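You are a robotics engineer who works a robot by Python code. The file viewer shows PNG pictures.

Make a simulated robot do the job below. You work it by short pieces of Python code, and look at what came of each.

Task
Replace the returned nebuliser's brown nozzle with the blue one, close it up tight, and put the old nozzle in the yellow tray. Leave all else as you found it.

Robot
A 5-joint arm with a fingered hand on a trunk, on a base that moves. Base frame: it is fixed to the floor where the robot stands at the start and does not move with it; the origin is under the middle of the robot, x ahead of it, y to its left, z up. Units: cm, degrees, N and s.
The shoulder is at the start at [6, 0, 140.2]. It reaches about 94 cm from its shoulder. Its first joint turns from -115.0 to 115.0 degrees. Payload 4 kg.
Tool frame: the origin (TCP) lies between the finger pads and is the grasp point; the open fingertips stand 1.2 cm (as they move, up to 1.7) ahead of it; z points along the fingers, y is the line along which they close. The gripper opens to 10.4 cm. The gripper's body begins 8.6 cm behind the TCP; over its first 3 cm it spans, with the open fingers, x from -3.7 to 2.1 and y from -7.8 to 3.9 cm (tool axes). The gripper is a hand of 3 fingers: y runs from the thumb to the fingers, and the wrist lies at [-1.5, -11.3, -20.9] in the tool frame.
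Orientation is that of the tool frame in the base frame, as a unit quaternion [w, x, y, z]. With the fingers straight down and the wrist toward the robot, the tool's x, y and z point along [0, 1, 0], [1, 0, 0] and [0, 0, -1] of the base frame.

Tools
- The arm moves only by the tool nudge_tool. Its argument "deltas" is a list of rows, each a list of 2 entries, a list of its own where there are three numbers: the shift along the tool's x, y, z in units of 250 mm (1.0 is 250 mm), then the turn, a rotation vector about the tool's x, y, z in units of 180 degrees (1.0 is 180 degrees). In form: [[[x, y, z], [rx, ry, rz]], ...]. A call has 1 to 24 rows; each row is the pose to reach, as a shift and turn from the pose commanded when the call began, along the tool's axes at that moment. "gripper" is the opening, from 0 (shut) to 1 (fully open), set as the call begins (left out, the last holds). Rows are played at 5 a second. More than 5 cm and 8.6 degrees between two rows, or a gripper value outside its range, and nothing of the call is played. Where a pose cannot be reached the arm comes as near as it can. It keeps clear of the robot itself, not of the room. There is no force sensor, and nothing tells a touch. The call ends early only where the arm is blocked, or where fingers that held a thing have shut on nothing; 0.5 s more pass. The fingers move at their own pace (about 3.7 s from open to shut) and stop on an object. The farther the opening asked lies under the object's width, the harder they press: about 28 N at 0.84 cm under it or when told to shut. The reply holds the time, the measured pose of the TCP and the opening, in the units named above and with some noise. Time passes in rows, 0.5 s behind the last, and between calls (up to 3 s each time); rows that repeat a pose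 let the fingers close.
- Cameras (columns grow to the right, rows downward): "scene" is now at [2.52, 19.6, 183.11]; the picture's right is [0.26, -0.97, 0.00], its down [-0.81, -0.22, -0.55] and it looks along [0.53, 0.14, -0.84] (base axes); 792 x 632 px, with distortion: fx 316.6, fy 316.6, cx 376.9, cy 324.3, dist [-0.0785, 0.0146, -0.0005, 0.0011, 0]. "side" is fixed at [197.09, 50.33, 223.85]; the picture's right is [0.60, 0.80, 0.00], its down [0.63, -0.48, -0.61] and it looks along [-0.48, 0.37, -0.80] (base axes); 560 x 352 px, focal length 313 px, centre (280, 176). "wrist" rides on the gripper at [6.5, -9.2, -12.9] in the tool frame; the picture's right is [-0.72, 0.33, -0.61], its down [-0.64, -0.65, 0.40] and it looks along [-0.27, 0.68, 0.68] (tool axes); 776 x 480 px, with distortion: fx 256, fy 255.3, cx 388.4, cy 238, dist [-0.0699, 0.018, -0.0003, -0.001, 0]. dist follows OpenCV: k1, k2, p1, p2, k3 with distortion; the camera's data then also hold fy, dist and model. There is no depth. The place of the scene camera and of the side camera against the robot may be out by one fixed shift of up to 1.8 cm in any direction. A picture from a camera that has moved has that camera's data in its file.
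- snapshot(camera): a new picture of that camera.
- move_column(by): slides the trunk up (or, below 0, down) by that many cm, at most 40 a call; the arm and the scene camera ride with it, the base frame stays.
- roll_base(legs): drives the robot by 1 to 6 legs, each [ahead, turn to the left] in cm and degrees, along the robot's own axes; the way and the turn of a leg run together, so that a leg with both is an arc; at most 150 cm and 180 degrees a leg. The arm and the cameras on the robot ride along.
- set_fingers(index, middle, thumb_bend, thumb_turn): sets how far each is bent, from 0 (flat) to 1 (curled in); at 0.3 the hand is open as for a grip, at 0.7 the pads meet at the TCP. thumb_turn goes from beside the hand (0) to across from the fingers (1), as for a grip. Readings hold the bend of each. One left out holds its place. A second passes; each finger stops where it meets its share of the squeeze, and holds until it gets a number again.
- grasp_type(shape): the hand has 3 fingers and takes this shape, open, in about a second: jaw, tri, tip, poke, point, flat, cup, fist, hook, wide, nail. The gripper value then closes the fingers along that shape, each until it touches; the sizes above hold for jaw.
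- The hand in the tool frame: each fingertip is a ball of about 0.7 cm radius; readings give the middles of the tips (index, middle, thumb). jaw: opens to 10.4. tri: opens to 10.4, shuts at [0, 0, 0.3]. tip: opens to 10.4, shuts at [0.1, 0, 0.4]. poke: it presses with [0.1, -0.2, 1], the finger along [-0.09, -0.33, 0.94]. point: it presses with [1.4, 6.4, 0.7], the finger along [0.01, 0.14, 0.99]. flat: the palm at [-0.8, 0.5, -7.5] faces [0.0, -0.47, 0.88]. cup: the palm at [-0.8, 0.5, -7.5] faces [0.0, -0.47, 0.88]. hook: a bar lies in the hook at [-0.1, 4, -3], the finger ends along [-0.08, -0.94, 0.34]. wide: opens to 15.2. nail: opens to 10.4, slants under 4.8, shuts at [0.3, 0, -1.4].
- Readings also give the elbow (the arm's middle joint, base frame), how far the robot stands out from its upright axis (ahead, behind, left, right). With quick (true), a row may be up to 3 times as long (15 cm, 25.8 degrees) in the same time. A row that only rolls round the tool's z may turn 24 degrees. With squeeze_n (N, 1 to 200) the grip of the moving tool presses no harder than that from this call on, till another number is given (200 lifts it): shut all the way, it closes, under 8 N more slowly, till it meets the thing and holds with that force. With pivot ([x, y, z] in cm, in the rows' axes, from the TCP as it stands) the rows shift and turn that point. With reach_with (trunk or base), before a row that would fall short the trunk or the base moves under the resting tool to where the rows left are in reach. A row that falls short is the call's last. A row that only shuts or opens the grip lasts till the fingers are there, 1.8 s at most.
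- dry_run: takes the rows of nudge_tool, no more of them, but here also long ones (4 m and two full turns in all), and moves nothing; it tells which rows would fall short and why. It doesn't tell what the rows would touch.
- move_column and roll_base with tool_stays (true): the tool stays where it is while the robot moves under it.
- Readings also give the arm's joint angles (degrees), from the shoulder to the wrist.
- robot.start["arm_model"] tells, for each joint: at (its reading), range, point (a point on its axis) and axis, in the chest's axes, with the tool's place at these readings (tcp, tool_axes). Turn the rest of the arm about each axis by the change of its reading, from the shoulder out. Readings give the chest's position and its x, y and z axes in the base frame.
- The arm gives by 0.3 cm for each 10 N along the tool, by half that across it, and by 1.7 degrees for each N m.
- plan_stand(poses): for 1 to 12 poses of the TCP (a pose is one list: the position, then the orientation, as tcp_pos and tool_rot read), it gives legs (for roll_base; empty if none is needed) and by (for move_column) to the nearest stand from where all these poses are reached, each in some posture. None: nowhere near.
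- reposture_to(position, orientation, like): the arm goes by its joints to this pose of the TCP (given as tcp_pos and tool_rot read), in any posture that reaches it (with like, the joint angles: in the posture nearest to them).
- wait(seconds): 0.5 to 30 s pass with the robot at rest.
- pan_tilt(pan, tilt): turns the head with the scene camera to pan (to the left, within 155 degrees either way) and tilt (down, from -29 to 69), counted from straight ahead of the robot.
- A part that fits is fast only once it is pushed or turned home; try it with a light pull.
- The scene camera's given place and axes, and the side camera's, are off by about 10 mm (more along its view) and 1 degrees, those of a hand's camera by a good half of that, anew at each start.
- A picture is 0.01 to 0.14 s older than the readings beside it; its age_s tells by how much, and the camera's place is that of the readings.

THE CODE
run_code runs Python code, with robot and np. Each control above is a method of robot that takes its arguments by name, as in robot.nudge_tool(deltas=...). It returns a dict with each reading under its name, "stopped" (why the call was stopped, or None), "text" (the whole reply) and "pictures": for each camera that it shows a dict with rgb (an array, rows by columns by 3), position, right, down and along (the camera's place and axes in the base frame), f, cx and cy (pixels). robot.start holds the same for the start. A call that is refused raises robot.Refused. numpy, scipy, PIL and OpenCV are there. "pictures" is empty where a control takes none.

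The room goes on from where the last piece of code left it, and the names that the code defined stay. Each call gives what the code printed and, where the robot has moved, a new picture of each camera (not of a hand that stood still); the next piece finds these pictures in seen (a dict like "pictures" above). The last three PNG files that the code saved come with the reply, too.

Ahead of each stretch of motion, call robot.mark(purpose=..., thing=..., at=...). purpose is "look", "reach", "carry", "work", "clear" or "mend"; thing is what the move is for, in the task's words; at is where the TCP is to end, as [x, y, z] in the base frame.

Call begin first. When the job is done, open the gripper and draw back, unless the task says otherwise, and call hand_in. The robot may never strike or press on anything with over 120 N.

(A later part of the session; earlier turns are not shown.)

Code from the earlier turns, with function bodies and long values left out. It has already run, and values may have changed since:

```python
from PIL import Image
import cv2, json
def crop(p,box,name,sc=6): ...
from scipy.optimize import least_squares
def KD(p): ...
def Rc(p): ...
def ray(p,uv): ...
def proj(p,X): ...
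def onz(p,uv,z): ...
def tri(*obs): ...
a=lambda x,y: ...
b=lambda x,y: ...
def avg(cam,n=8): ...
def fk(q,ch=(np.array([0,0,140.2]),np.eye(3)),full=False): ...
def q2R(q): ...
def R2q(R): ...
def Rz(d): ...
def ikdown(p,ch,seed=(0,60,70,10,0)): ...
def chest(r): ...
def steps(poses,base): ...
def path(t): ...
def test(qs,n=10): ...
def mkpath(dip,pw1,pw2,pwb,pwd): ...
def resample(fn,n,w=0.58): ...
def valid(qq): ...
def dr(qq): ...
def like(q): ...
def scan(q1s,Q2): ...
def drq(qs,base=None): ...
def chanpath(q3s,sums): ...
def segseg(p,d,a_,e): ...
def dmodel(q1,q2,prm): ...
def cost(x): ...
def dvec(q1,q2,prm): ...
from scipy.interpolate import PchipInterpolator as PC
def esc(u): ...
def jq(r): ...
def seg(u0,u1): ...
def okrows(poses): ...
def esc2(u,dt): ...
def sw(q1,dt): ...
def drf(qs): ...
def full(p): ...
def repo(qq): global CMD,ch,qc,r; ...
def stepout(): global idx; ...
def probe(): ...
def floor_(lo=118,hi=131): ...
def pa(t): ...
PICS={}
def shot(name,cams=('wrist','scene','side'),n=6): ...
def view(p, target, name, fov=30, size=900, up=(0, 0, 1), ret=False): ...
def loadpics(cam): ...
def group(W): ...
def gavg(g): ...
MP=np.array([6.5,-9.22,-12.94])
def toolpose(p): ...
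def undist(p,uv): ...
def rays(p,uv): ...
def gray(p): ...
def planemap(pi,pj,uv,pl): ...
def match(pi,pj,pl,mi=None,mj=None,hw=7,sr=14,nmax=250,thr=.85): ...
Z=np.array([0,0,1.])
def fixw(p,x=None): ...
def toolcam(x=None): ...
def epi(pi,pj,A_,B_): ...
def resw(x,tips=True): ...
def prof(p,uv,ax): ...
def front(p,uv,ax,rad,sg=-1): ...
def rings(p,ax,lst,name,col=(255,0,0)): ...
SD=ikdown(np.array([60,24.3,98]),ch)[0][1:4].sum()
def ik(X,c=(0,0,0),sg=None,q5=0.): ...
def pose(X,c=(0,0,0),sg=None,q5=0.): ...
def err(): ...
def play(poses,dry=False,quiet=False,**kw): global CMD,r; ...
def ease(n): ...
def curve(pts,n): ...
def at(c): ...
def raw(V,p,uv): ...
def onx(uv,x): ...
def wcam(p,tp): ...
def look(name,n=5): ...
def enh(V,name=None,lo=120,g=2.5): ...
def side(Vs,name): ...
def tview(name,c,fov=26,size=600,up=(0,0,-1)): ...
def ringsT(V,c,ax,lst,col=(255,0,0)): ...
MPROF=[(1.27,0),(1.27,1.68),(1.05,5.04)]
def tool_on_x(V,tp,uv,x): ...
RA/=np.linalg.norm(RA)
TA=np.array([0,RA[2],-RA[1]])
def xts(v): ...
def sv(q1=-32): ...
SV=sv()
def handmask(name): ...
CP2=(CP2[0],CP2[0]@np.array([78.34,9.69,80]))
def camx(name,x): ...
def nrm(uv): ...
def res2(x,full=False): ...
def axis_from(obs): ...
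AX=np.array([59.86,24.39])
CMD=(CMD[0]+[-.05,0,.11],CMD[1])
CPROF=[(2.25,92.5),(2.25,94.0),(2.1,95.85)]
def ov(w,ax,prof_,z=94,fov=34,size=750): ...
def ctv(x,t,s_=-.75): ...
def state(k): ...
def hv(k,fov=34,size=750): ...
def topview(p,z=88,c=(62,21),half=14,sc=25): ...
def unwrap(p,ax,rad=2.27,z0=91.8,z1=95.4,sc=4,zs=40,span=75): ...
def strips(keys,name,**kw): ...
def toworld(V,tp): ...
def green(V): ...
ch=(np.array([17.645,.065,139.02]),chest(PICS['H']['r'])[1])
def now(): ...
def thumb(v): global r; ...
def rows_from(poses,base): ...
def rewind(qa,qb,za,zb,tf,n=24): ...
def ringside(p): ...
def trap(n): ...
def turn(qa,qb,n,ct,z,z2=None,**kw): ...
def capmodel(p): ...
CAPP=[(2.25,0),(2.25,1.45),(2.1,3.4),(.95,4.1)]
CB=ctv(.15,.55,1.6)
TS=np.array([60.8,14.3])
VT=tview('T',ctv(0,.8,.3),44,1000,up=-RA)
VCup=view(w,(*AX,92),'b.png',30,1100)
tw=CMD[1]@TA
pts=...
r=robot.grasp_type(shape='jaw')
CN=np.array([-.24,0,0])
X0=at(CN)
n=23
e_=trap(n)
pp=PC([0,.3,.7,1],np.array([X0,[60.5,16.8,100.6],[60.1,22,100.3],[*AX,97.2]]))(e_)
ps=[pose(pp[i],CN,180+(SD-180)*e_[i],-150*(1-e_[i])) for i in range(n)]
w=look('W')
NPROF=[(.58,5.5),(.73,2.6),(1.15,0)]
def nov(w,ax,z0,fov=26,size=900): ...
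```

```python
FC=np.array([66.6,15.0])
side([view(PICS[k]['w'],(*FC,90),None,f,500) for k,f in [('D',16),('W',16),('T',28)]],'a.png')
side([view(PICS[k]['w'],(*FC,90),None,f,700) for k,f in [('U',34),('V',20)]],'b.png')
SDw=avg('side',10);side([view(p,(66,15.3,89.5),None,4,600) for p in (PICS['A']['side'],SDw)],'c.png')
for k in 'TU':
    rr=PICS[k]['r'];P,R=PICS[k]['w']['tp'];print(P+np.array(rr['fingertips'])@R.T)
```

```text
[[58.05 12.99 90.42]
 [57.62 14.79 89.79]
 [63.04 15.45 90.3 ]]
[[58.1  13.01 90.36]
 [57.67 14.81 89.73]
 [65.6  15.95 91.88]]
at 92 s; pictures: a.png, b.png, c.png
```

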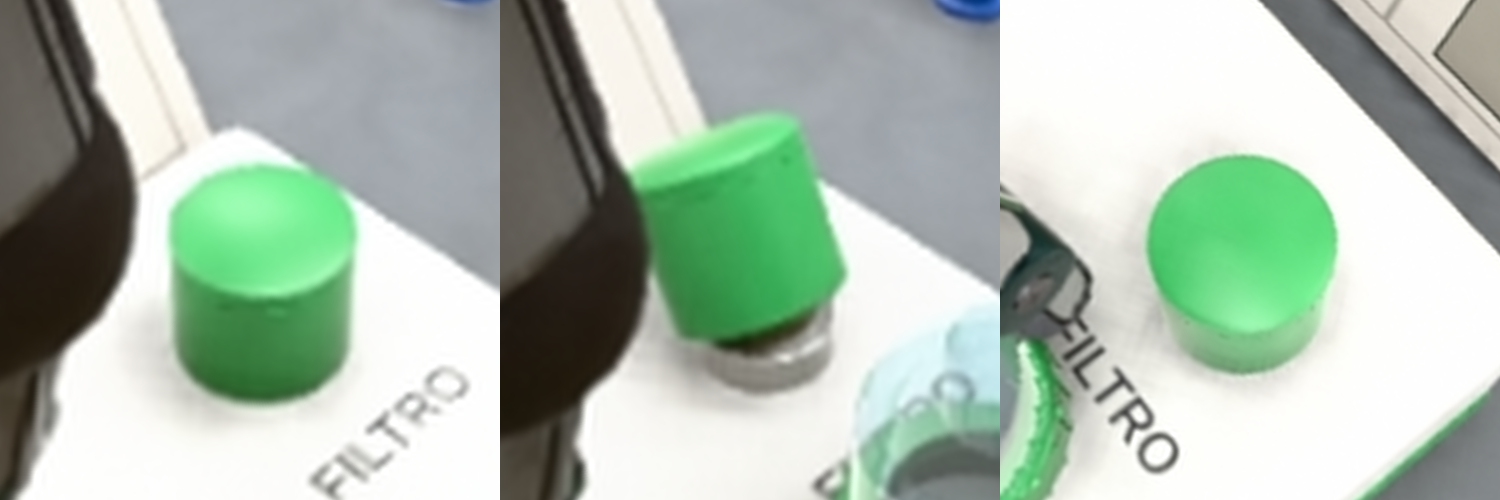

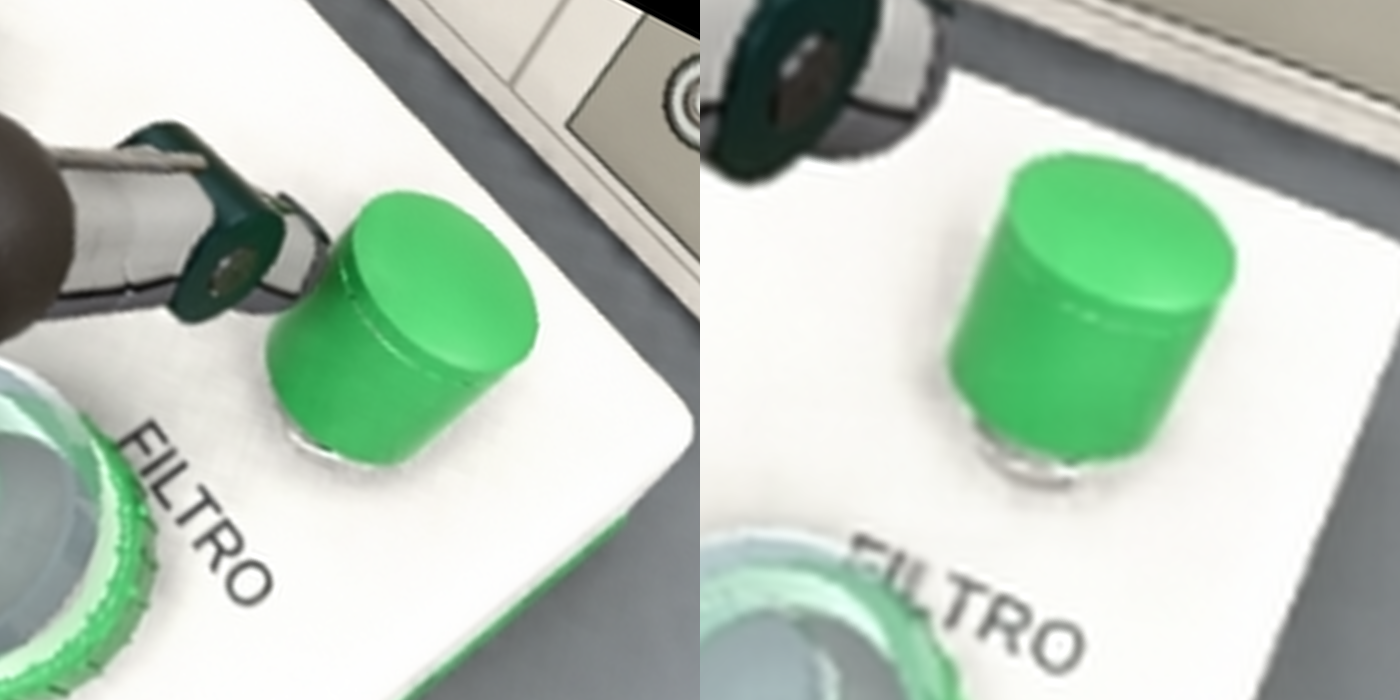

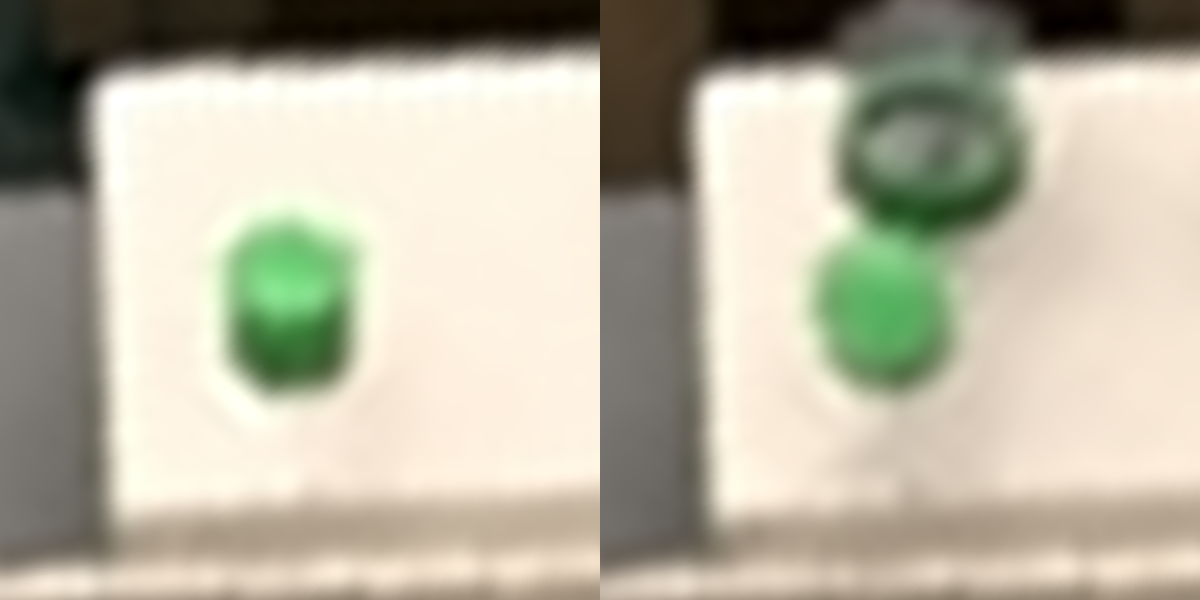

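```python
def onpl(p,uv,pl):
    o,d=ray(p,uv);return o+d*(pl[1]-pl[0]@o)/(d@pl[0])
WQ=PICS['Q']['w'];WH=PICS['H']['b']
def cardview(p,uv,half=3.5,size=700):
    c=onpl(p,uv,CP2);u=np.cross(CP2[0],Z);u/=np.linalg.norm(u);v=np.cross(CP2[0],u);g=np.linspace(-half,half,size);uu,vv=np.meshgrid(g,g)
    m=proj(p,c+np.outer(uu.ravel(),u)+np.outer(vv.ravel(),v)).reshape(size,size,2).astype(np.float32)
    return dict(rgb=np.clip(cv2.remap(np.array(p['rgb'],np.float32),m[...,0],m[...,1],cv2.INTER_CUBIC),0,255))
side([cardview(WQ,(655,73)),cardview(WH,(446,140))],'a.png')
FW=view(PICS['W']['w'],(*FC,90),None,15,1000);o=dict(FW);o['rgb']=255*(FW['rgb']/255.)**.55;side([o],'b.png')
FD=view(PICS['D']['b'],(*FC,90),None,15,600);FJ=view(PICS['J']['b'],(*FC,90),None,14,600);FT=view(PICS['T']['w'],(*FC,90),None,22,600);side([FD,FJ,FT],'c.png')
```

```text
at 92 s; pictures: a.png, b.png, c.png
```

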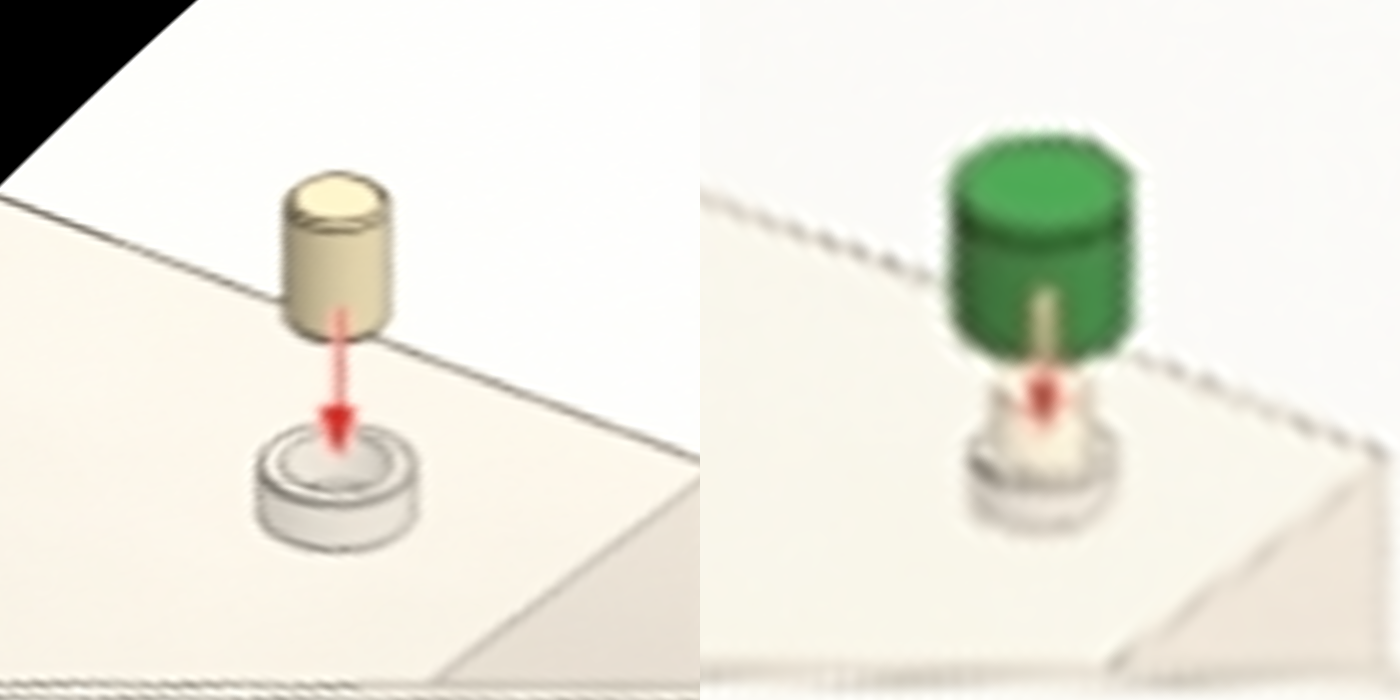

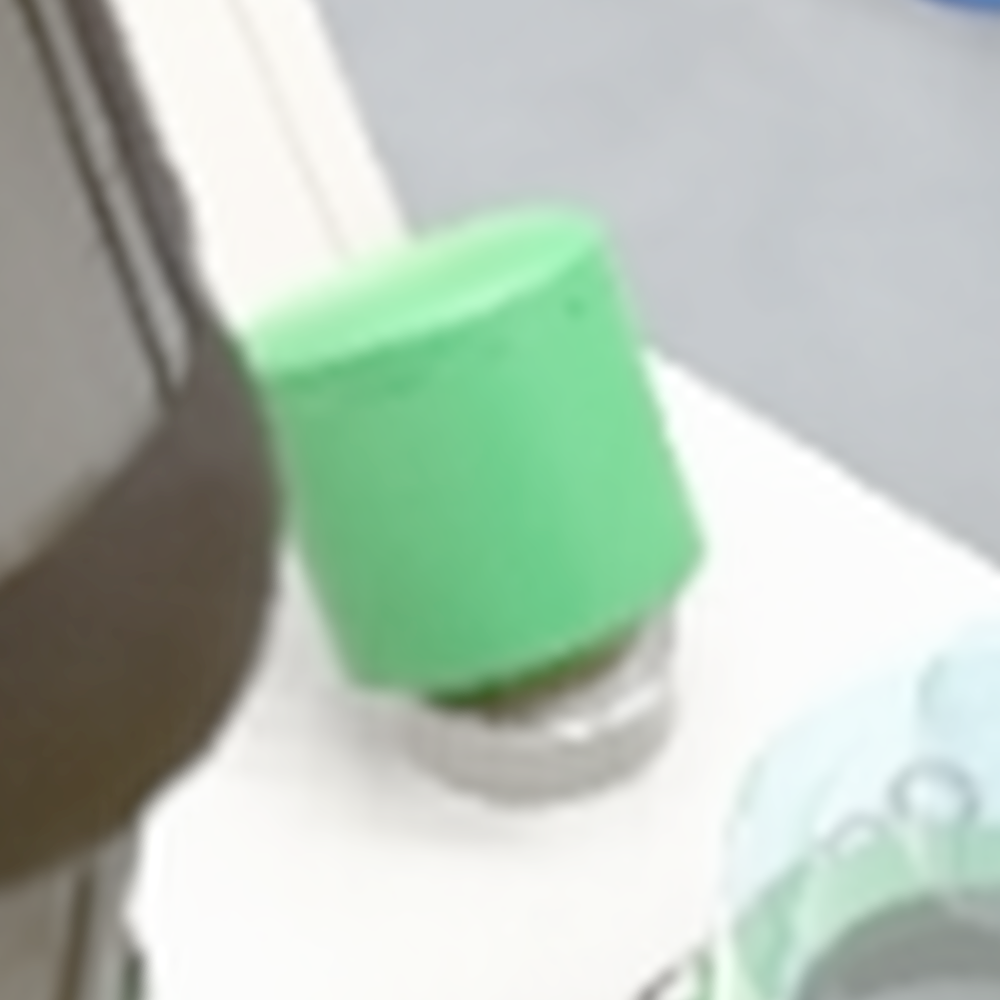

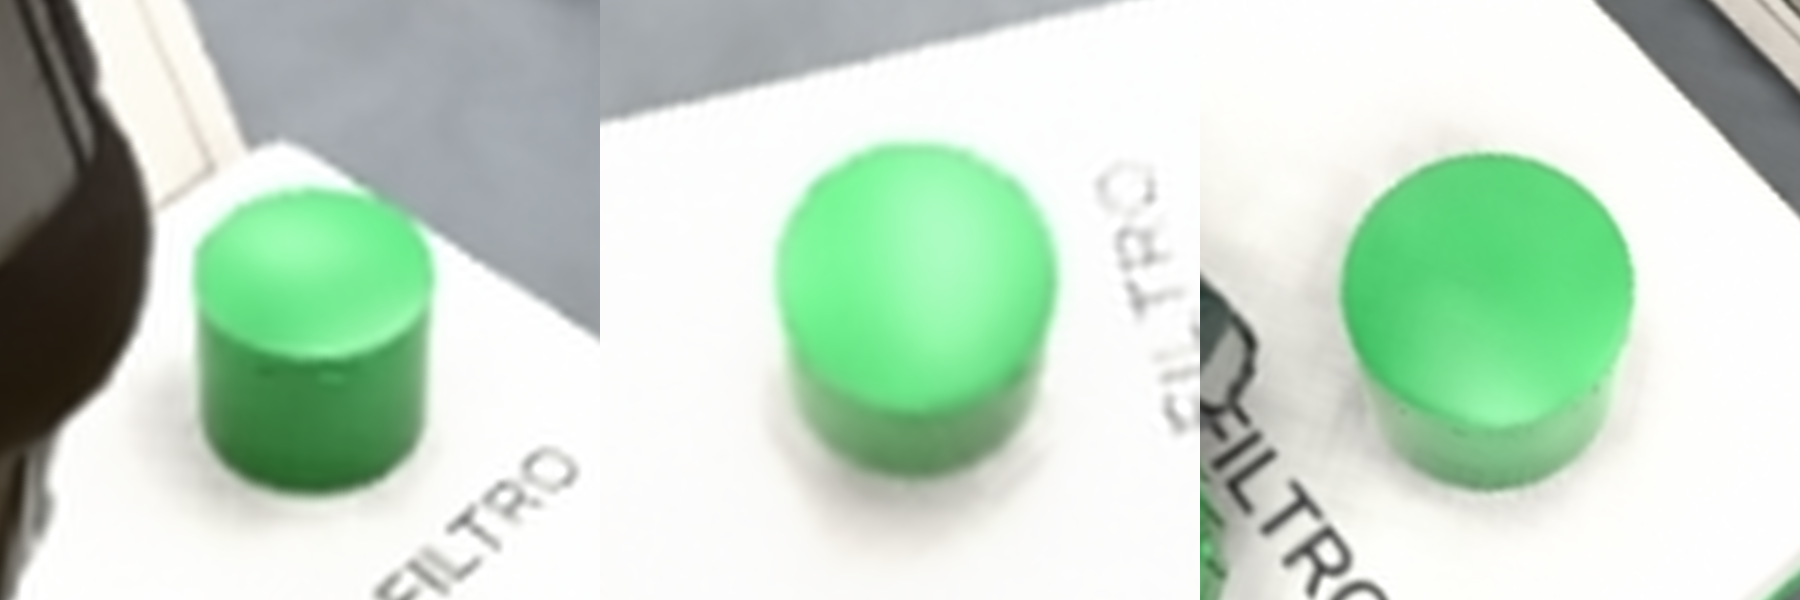

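```python
Xc,e=tri((FD,(314,274)),(FJ,(317,278)),(FT,(288,291)));print('seated top',Xc,e);FC=Xc[:2]
print([prof(FD,u,FC) for u in [(194,276),(434,276)]],[prof(FT,u,FC) for u in [(141,291),(435,291)]],'bottom',front(FD,(314,495),FC,1.55),front(FT,(289,491),FC,1.55),front(FJ,(314,479),FC,1.55))
print('boss',[prof(FW,u,FC) for u in [(402,720),(678,690)]],front(FW,(533,807),FC,1.15),front(FW,(533,745),FC,1.15))
# silhouette fit of the leaning cap
def outline(V,thr=35):
    g=(green(V)>thr).astype(np.uint8);n,l=cv2.connectedComponents(g);c=V['rgb'].shape[0]//2;m=(l==l[c,c]).astype(np.uint8)
    pts=max(cv2.findContours(m,cv2.RETR_EXTERNAL,cv2.CHAIN_APPROX_NONE)[0],key=len)[::12,0].astype(float)
    cen=pts.mean(0);o=np.clip((pts+(pts-cen)/np.linalg.norm(pts-cen,axis=1)[:,None]*18).astype(int),0,2*c-1)
    return pts[np.array(V['rgb'])[o[:,1],o[:,0]].mean(1)>170]
def cylpts(c,ax,rad,h):
    th=np.linspace(0,2*np.pi,72);u=np.cross(ax,[0.1,1,0]);u/=np.linalg.norm(u);v=np.cross(ax,u);ci=rad*(np.outer(np.cos(th),u)+np.outer(np.sin(th),v));return np.r_[c+ci,c+h*ax+ci]
from scipy.spatial import ConvexHull
def axv(a1,a2): v=np.array([np.tan(np.radians(a1)),np.tan(np.radians(a2)),1]);return v/np.linalg.norm(v)
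def fitcyl(Vs,x0,free=False,thr=35):
    Os=[outline(V,thr) for V in Vs]
    def f(x):
        o=[]
        for V,O in zip(Vs,Os):
            E=ConvexHull(proj(V,cylpts(x[:3],axv(x[3],x[4]),x[5],x[6]))).equations;o.append((O@E[:,:2].T+E[:,2]).max(1))
        return np.r_[np.concatenate(o),(x[5:]-x0[5:])*(1 if free else 300)]
    so=least_squares(f,np.array(x0,float),loss='soft_l1',f_scale=3,diff_step=1e-5);return so.x,np.median(np.abs(so.fun))
xs,e=fitcyl([FD,FJ,FT],[*FC,88,1,1,1.55,2.8],True);print('seated',xs,e)
Vs=[view(PICS[k]['w'],(67.2,14.9,90.3),None,f,600) for k,f in [('W',15),('V',17),('U',25)]]
xl,e=fitcyl(Vs[:2],[*FC,89,35,1,xs[5],xs[6]]);print('leaning',xl,e,fitcyl(Vs,xl))
side([ringsT(ringsT(V,xl[:3],axv(*xl[3:5]),[(xs[5],0),(xs[5],xs[6])]),(*FC,88),Z,[(1.15,0),(1.15,.8),(.75,2.2)],(0,0,255)) for V in Vs],'a.png')
```

```text
seated top [66.42 14.93 90.59] [0.03, 0.02, 0.01]
[(1.5, 90.66), (-1.55, 90.7)] [(1.48, 91.64), (-1.52, 91.52)] bottom 88.06 88.18 88.02
boss [(0.94, 87.68), (-1.26, 88.09)] 87.9 88.62
seated [66.43 14.92 88.17 -0.08  0.53  1.51  2.64] 2.371019919599462
leaning [66.57 14.87 89.03 35.26  5.    1.53  2.67] 1.7738020226763496 (array([66.59, 14.88, 89.04, 34.43,  4.77,  1.52,  2.68]), np.float64(1.3635966883346953))
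at 92 s; pictures: a.png
```

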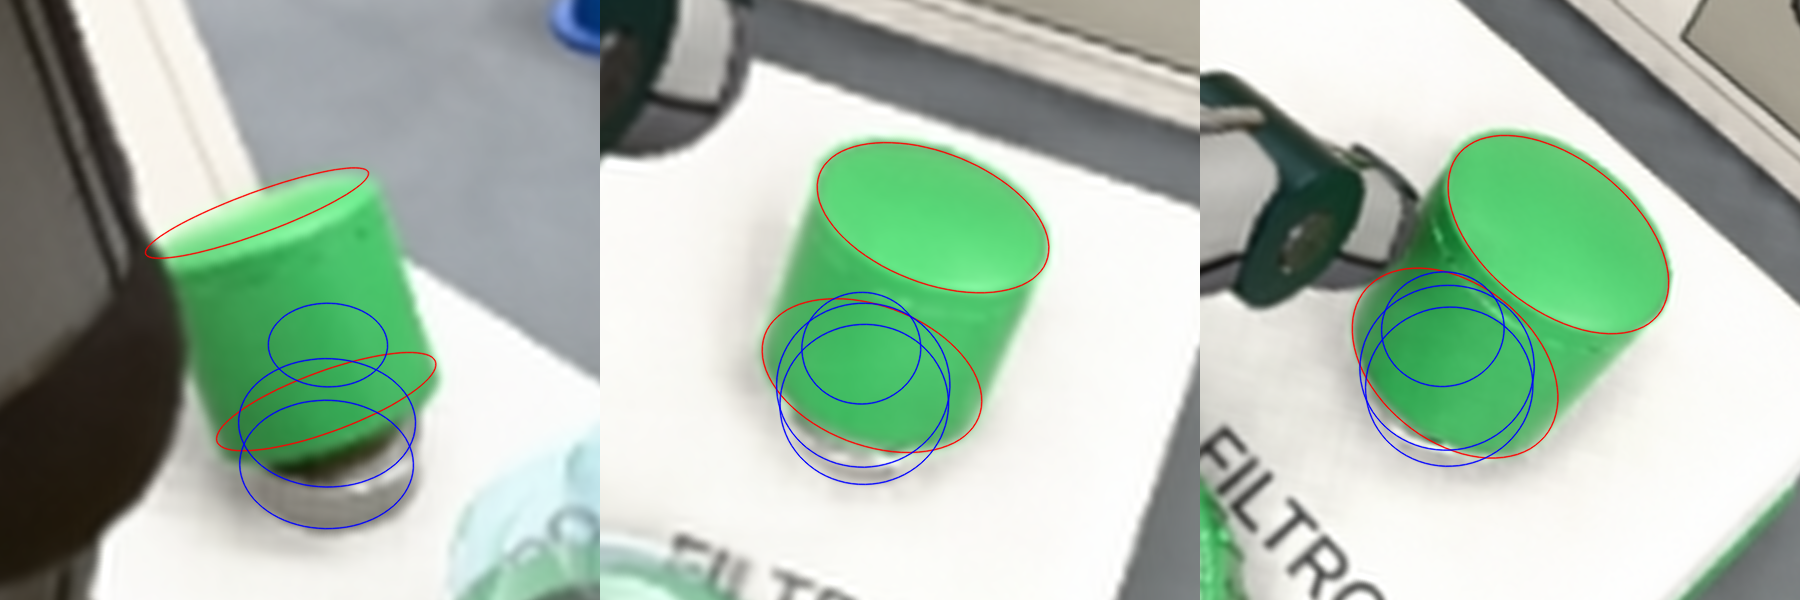

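```python
OFF=np.array([.08,.04,0])
play([pose(X,CN) for X in curve([at(CN),np.array([*AX,95.1])+OFF],4)],gripper=.2)
play([CMD]*2,gripper=0,squeeze_n=14)
w=look('X');GN=now();CMD_N=CMD
robot.mark(purpose='work',thing='brown nozzle',at=[*AX,101])
X0=at(CN);play([pose(X,CN) for X in curve([X0,X0+[0,0,5.6]],10)])
w=look('Y');side([nov(PICS['X']['w'],AX,90,30,750),nov(w,AX,90,36,750)],'a.png')
enh(view(w,(*AX,91.5),None,16,800),'b.png',90,2)
```

```text
t 92.9 tcp [59.81 24.63 95.1 ] err [-0.    0.01  0.15] [ 0.04 -0.06  0.02] open 1.98 [[0.69, 1.71, 0.39], [-1.08, 1.71, 0.39], [-0.02, -1.76, 0.29]] [0.62, 0.63, 0.63, 1.0] [-32.1  61.7 123.2 -41.9   0. ]
t 94.3 tcp [59.81 24.63 95.1 ] err [-0.09 -0.04  0.13] [-0.02  0.03  0.02] open 0.31 [[0.56, 0.47, 0.29], [-1.14, 1.11, 0.41], [-0.04, -0.91, 0.29]] [0.71, 0.67, 0.69, 1.0] [-32.1  61.7 123.3 -41.9   0. ]
t 96.8 tcp [ 59.81  24.63 100.7 ] err [-0.06 -0.02  0.06] [ 0.04 -0.06  0.02] open 0.18 [[0.66, 0.36, 0.46], [-1.14, 1.11, 0.41], [0.1, -0.85, 0.37]] [0.71, 0.67, 0.69, 1.0] [-32.1  51.6 129.  -37.6   0. ]
at 97 s; pictures: scene, wrist, side, a.png, b.png
```

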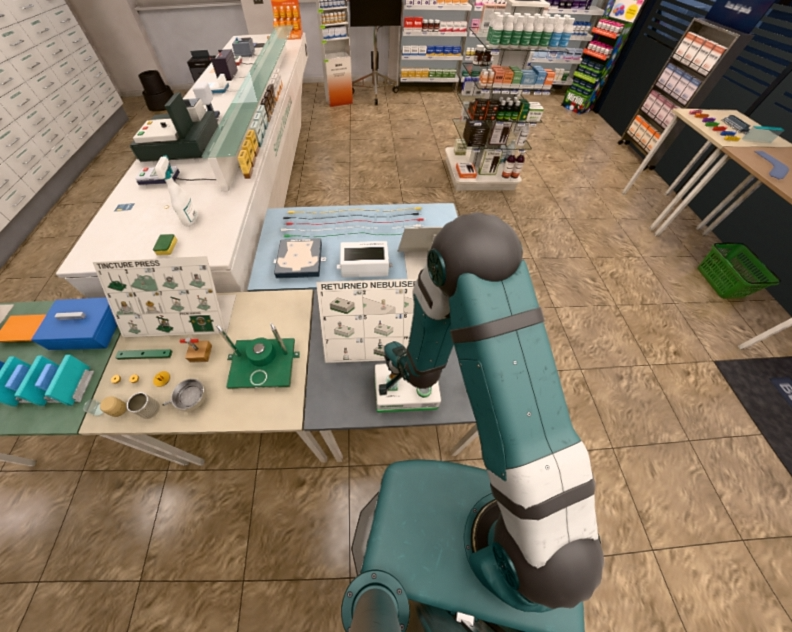

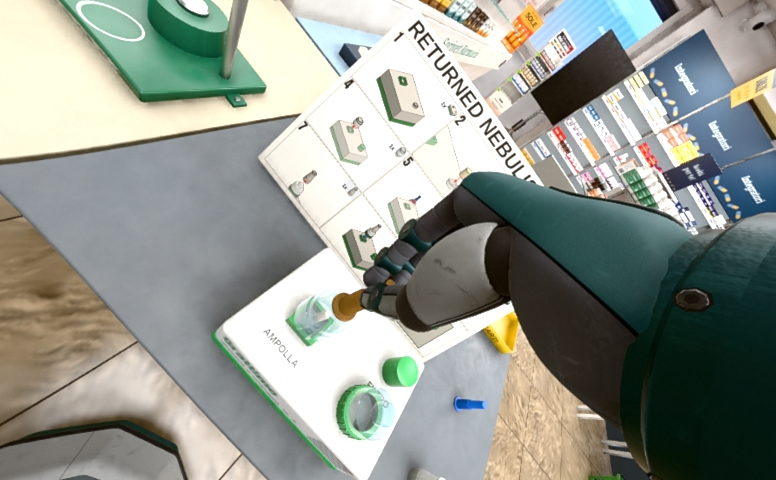

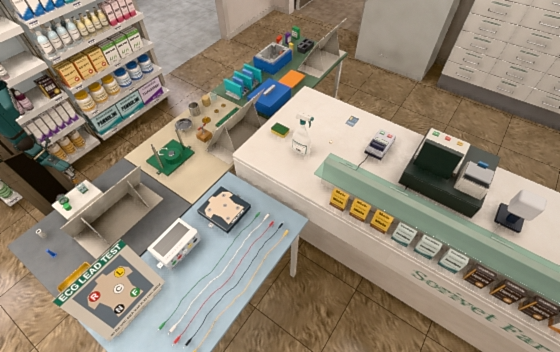

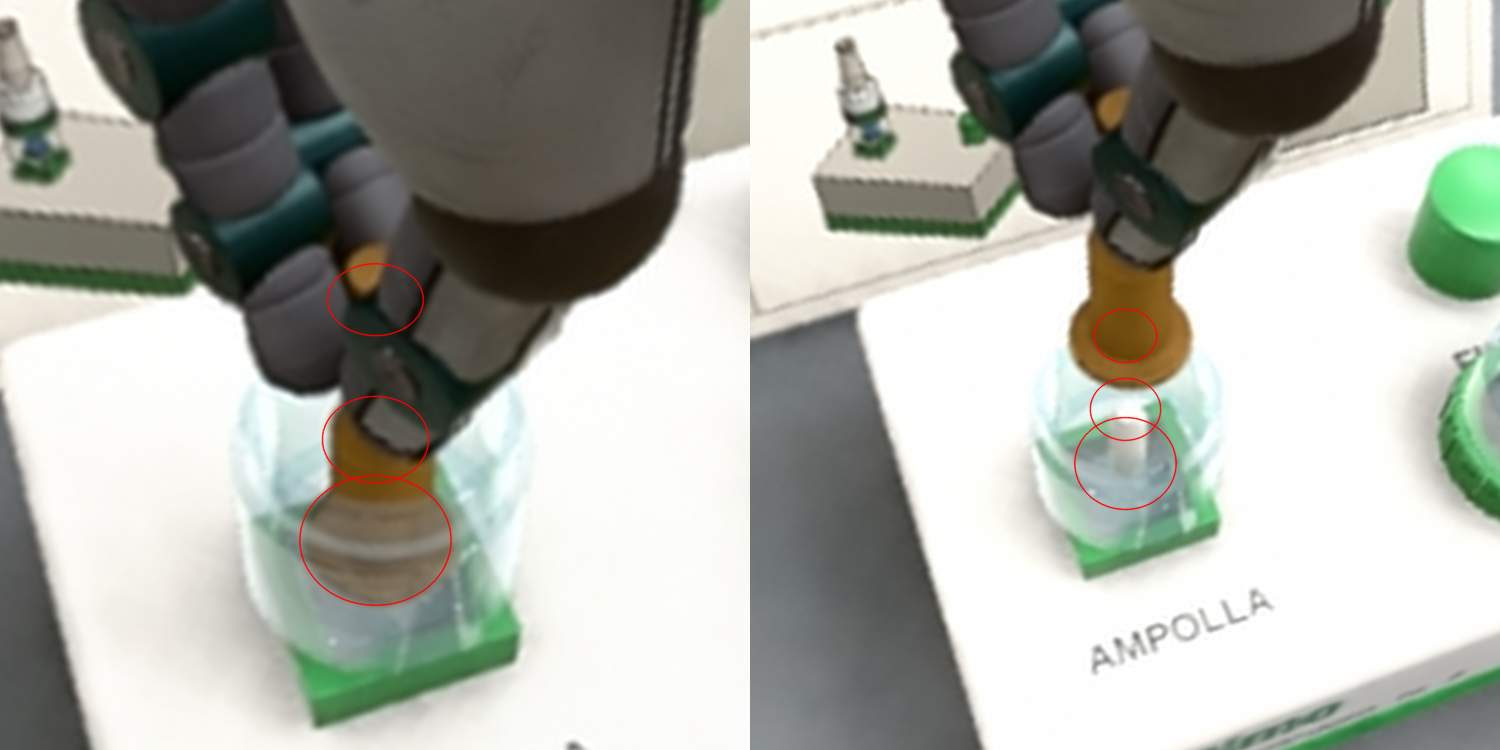

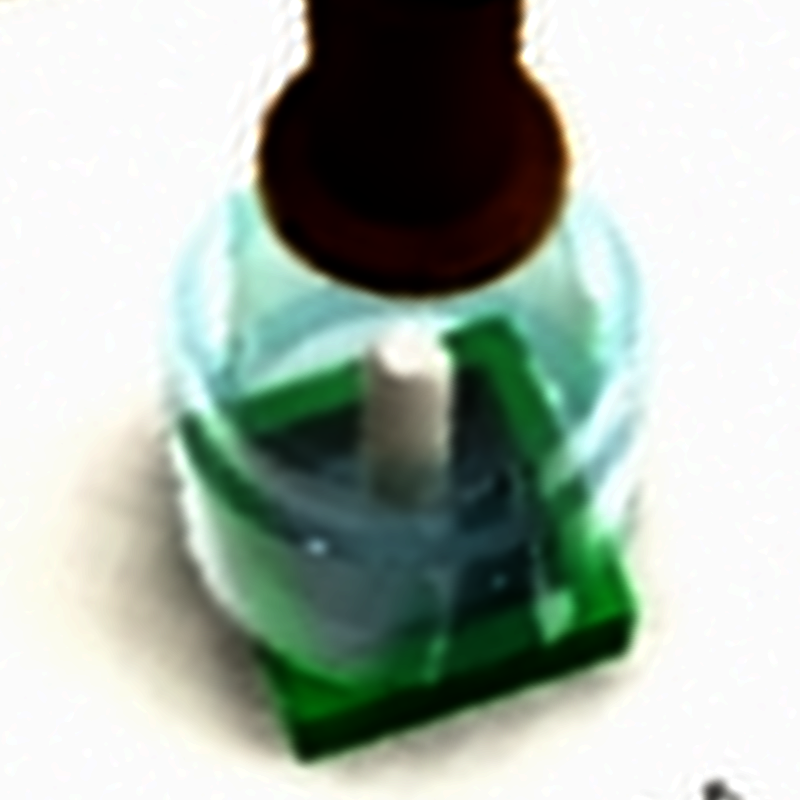

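```python
VY=view(w,(*AX,91.5),None,16,800);print('spike',prof(VY,(408,346),AX),prof(VY,(366,400),AX),prof(VY,(452,400),AX))
NF=np.array([-.28,0,5.2]);TR=np.array([103.6,1.8])
robot.mark(purpose='carry',thing='brown nozzle',at=[102,2,85.5])
z0=ch[0][2];r=robot.move_column(by=-10,tool_stays=True);print(r['stopped'],r['chest position'],r['trunk travel left (down, up)'],r['tcp_pos'],r['opening'])
ch=(np.array([17.645,.065,129.02]),ch[1]);print(*err())
X0=at(NF)
pts=curve([[*X0,SD],[70,12,96,140],[84,3,93.5,133],[98.5,1.8,87,127],[*TR,81.6,126]],22)
ps=[pose(p[:3],NF,p[3]) for p in pts];print(steps(ps,CMD).max(0),np.array([P+R@MP for P,R in ps])[10::2])
play(ps,dry=True)
w=look('Z');side([view(w,(*TR,82),None,50,900)],'a.png')
```

```text
spike (-0.07, 92.51) (0.3, 91.52) (-0.46, 91.54)
None [17.68, -0.03, 129.11] [-80.4, 18.6] [59.79, 24.56, 100.78] 0.15
[-0.1   0.05  0.02] [ 0.09 -0.03  0.04]
[3.61 3.34] [[ 68.71  10.21 110.89]
 [ 74.29   9.12 108.55]
 [ 80.01   8.65 105.24]
 [ 84.47   8.49 102.  ]
 [ 87.27   8.49  99.21]
 [ 88.95   8.49  96.99]]
t 103.6 tcp [102.08   2.07  86.57] err [-0.25 -0.07 -0.1 ] [-0.16  0.2   0.08] open 0.15 [[0.56, 0.26, 0.41], [-1.21, 0.94, 0.23], [-0.07, -0.87, 0.26]] [0.71, 0.68, 0.69, 1.0] [ -0.2  88.4  47.8 -10.   -0.2]
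at 104 s; pictures: scene, wrist, side, a.png
```

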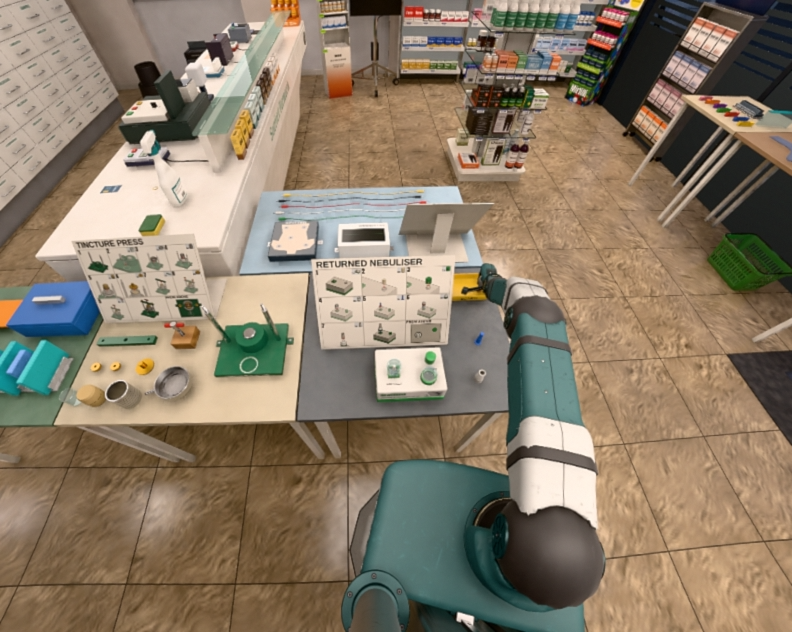

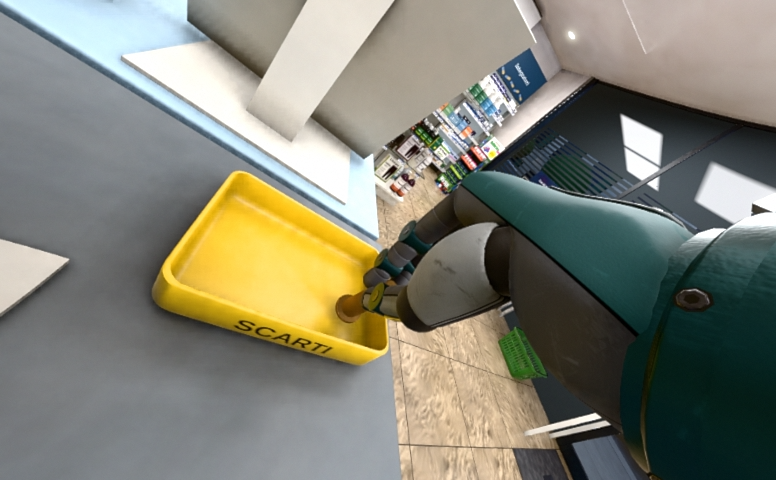

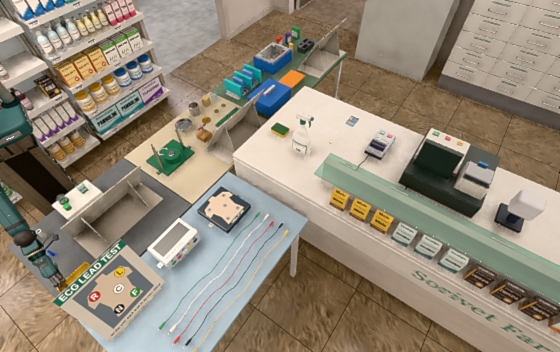

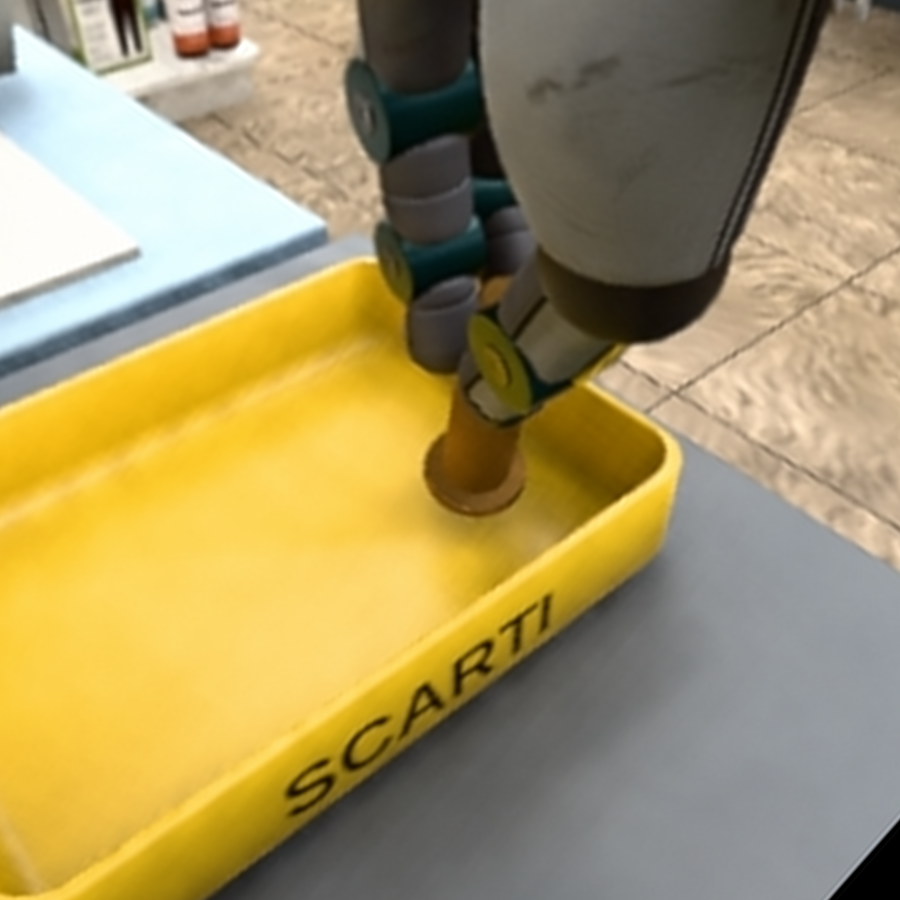

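```python
print(CMD, now())
print(r['text'])
```

```text
(array([102.08,   2.07,  86.57]), array([[-0.01,  0.96,  0.29],
       [ 1.  ,  0.01,  0.  ],
       [ 0.  ,  0.29, -0.96]])) (array([101.82,   2.  ,  86.47]), array([[-0.01,  0.96,  0.29],
       [ 1.  ,  0.01, -0.  ],
       [-0.  ,  0.29, -0.96]]))
clock: 103.6
tcp_pos: [101.94, 1.97, 86.67]
tool_rot: [0.105, 0.697, 0.702, 0.103]
opening: 0.15
shape: jaw
bend: [0.71, 0.68, 0.69, 1.0]
fingertips: [[0.56, 0.26, 0.41], [-1.21, 0.94, 0.23], [-0.07, -0.87, 0.26]]
joint angles: [-0.2, 88.4, 0.0, 47.8, 0.0, -10.0, -0.2]
elbow: [57.7, 0.15, 126.33]
joints allow a turn about the tool's z of: [0.0, 0.0]
trunk travel left (down, up): [-80.4, 18.6]
robot x, y, heading: [17.95, -0.1, 0.0]
stands out: [88.4, 28.6, 32.6, 32.6]
chest position: [17.7, -0.04, 129.12]
chest axes: [[1.0, 0.0021, -0.0003], [-0.0021, 1.0, -0.0001], [0.0003, 0.0001, 1.0]]
head pan, tilt: [15.1, 56.8]
at 104 s; pictures: none, as the robot has not moved
```

```python
S=shot('T0',('wrist','scene','side'),4);S['w']=wcam(S['wrist'],now())
Image.fromarray(np.array(S['scene']['rgb']).astype(np.uint8)).save('a.png')
Image.fromarray(np.array(S['wrist']['rgb']).astype(np.uint8)).save('b.png')
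side([view(S['w'],(103.6,1.8,83),None,50,700),view(S['side'],(103.6,1.8,83),None,12,700)],'c.png')
print(NPROF,MPROF,CPROF,CAPP,RA,TA)
```

```text
[(0.58, 5.5), (0.73, 2.6), (1.15, 0)] [(1.27, 0), (1.27, 1.68), (1.05, 5.04)] [(2.25, 92.5), (2.25, 94.0), (2.1, 95.85)] [(2.25, 0), (2.25, 1.45), (2.1, 3.4), (0.95, 4.1)] [0.  0.6 0.8] [ 0.   0.8 -0.6]
at 104 s; pictures: a.png, b.png, c.png
```

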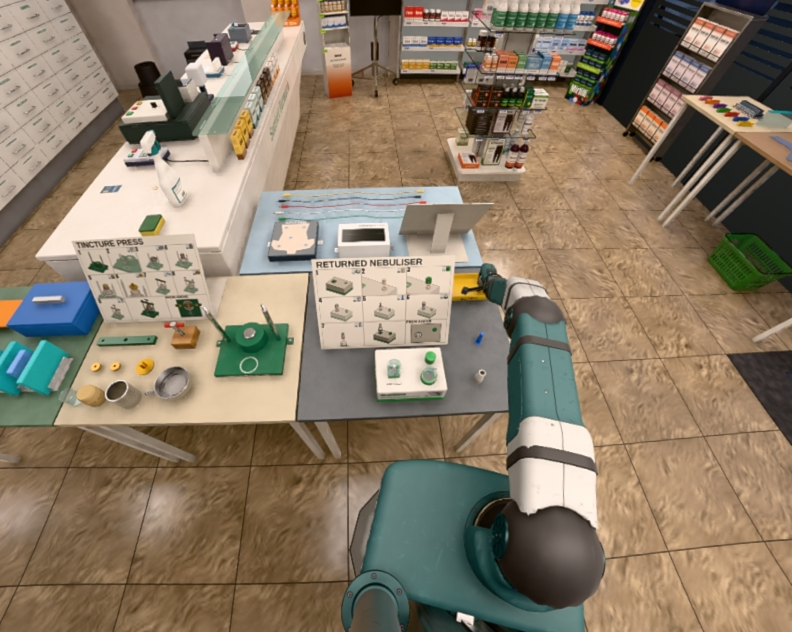

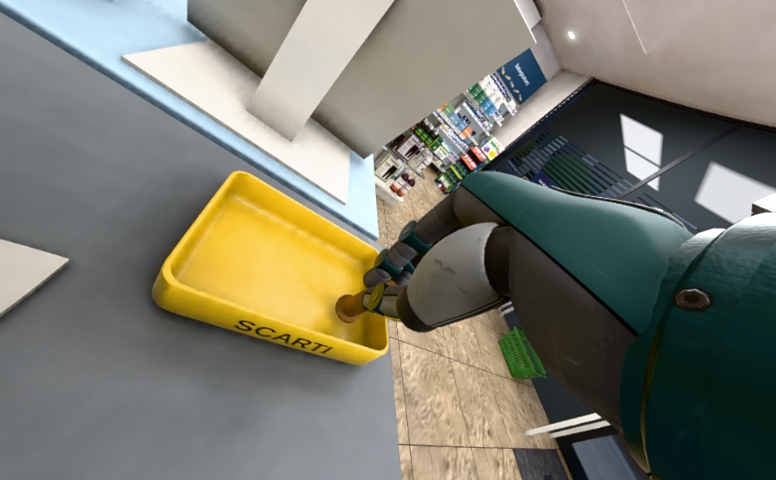

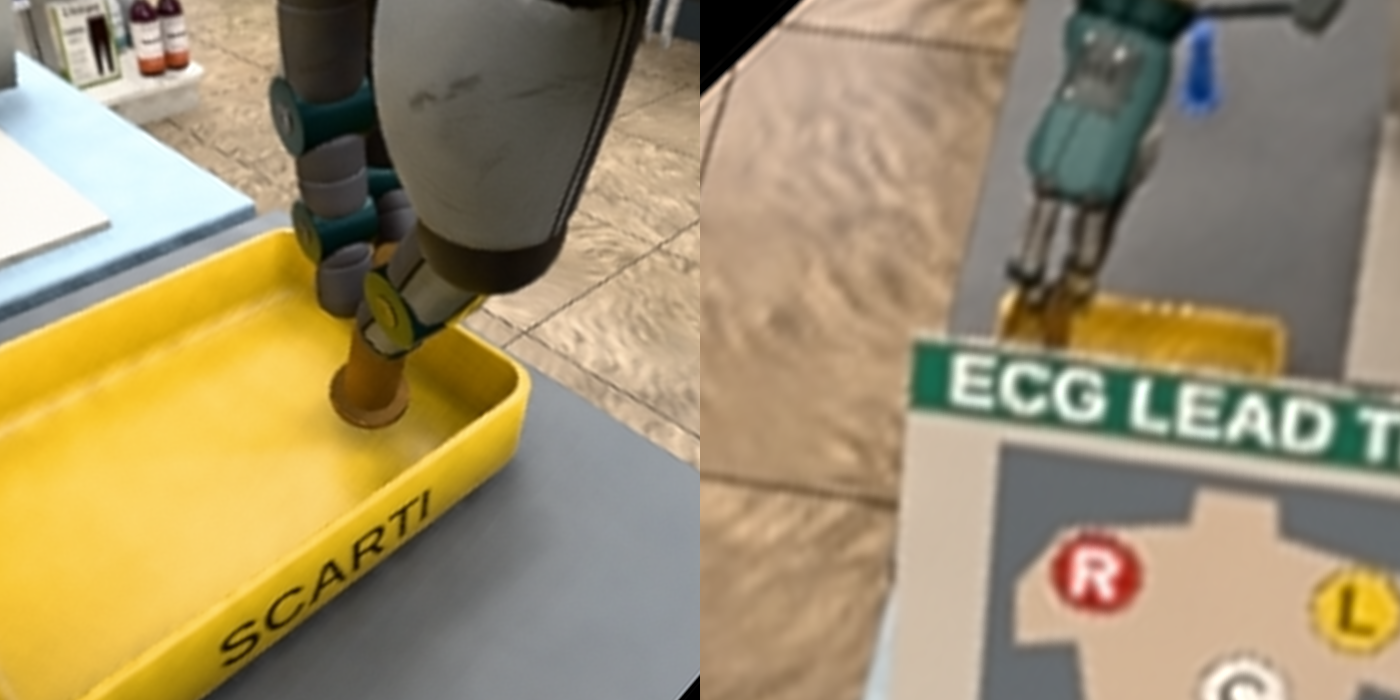

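```python
print(list(PICS.keys()))
best=[]
for k,S_ in PICS.items():
    if 'w' in S_:
        w=S_['w'];c=np.array([82,28,93.]);d=c-w['position'];cc=d@Rc(w)
        best.append((k,round(float(np.linalg.norm(d))),(cc[:2]/cc[2]).round(1).tolist(),round(float(cc[2]))))
print(best)
view(PICS['T0']['scene'],(80,28,93),'a.png',28,1100)
w=PICS['T0']['w'];P,R=w['tp']
V=view(w,(103.4,1.8,83),None,22,800)
V2=ringsT(V,P+R@np.array(NF),-R[:,2],NPROF)
side([V,V2],'b.png')
```

```text
['A', 'B', 'C', 'D', 'E', 'F', 'G', 'H', 'I', 'J', 'K0', 'K', 'L', 'M', 'N', 'O', 'O2', 'P0', 'P', 'Q', 'R', 'S', 'T', 'U', 'V', 'W', 'X', 'Y', 'Z', 'T0']
[('A', 63, [0.3, -0.1], 60), ('B', 48, [0.2, -0.0], 47), ('C', 39, [0.2, -0.0], 39), ('D', 38, [0.3, -0.1], 37), ('E', 40, [0.2, -0.0], 40), ('F', 32, [-1.2, -2.8], 10), ('G', 32, [-1.2, -3.2], 9), ('H', 39, [-0.1, -0.5], 36), ('I', 39, [-0.1, -0.5], 36), ('J', 28, [-1.2, -0.6], 16), ('K0', 23, [-1.8, -0.8], 10), ('K', 23, [-1.7, -0.8], 11), ('L', 24, [-0.5, -1.3], 14), ('M', 28, [0.6, -0.8], 20), ('N', 33, [0.6, 0.7], 24), ('O', 28, [-1.4, 1.1], 14), ('O2', 28, [-1.4, 1.1], 14), ('P0', 24, [-1.6, -0.8], 11), ('P', 24, [-1.5, -0.8], 12), ('Q', 31, [0.8, -0.3], 24), ('R', 29, [-1.1, 1.1], 15), ('S', 31, [-1.0, 1.0], 18), ('T', 29, [-0.7, 2.7], 10), ('U', 29, [-0.7, 2.7], 10), ('V', 36, [-0.2, 1.2], 23), ('W', 38, [0.3, -0.1], 36), ('X', 37, [0.3, -0.1], 35), ('Y', 39, [0.2, -0.0], 39), ('Z', 21, [1.8, 0.7], -10), ('T0', 21, [1.8, 0.7], -10)]
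at 104 s; pictures: a.png, b.png
```

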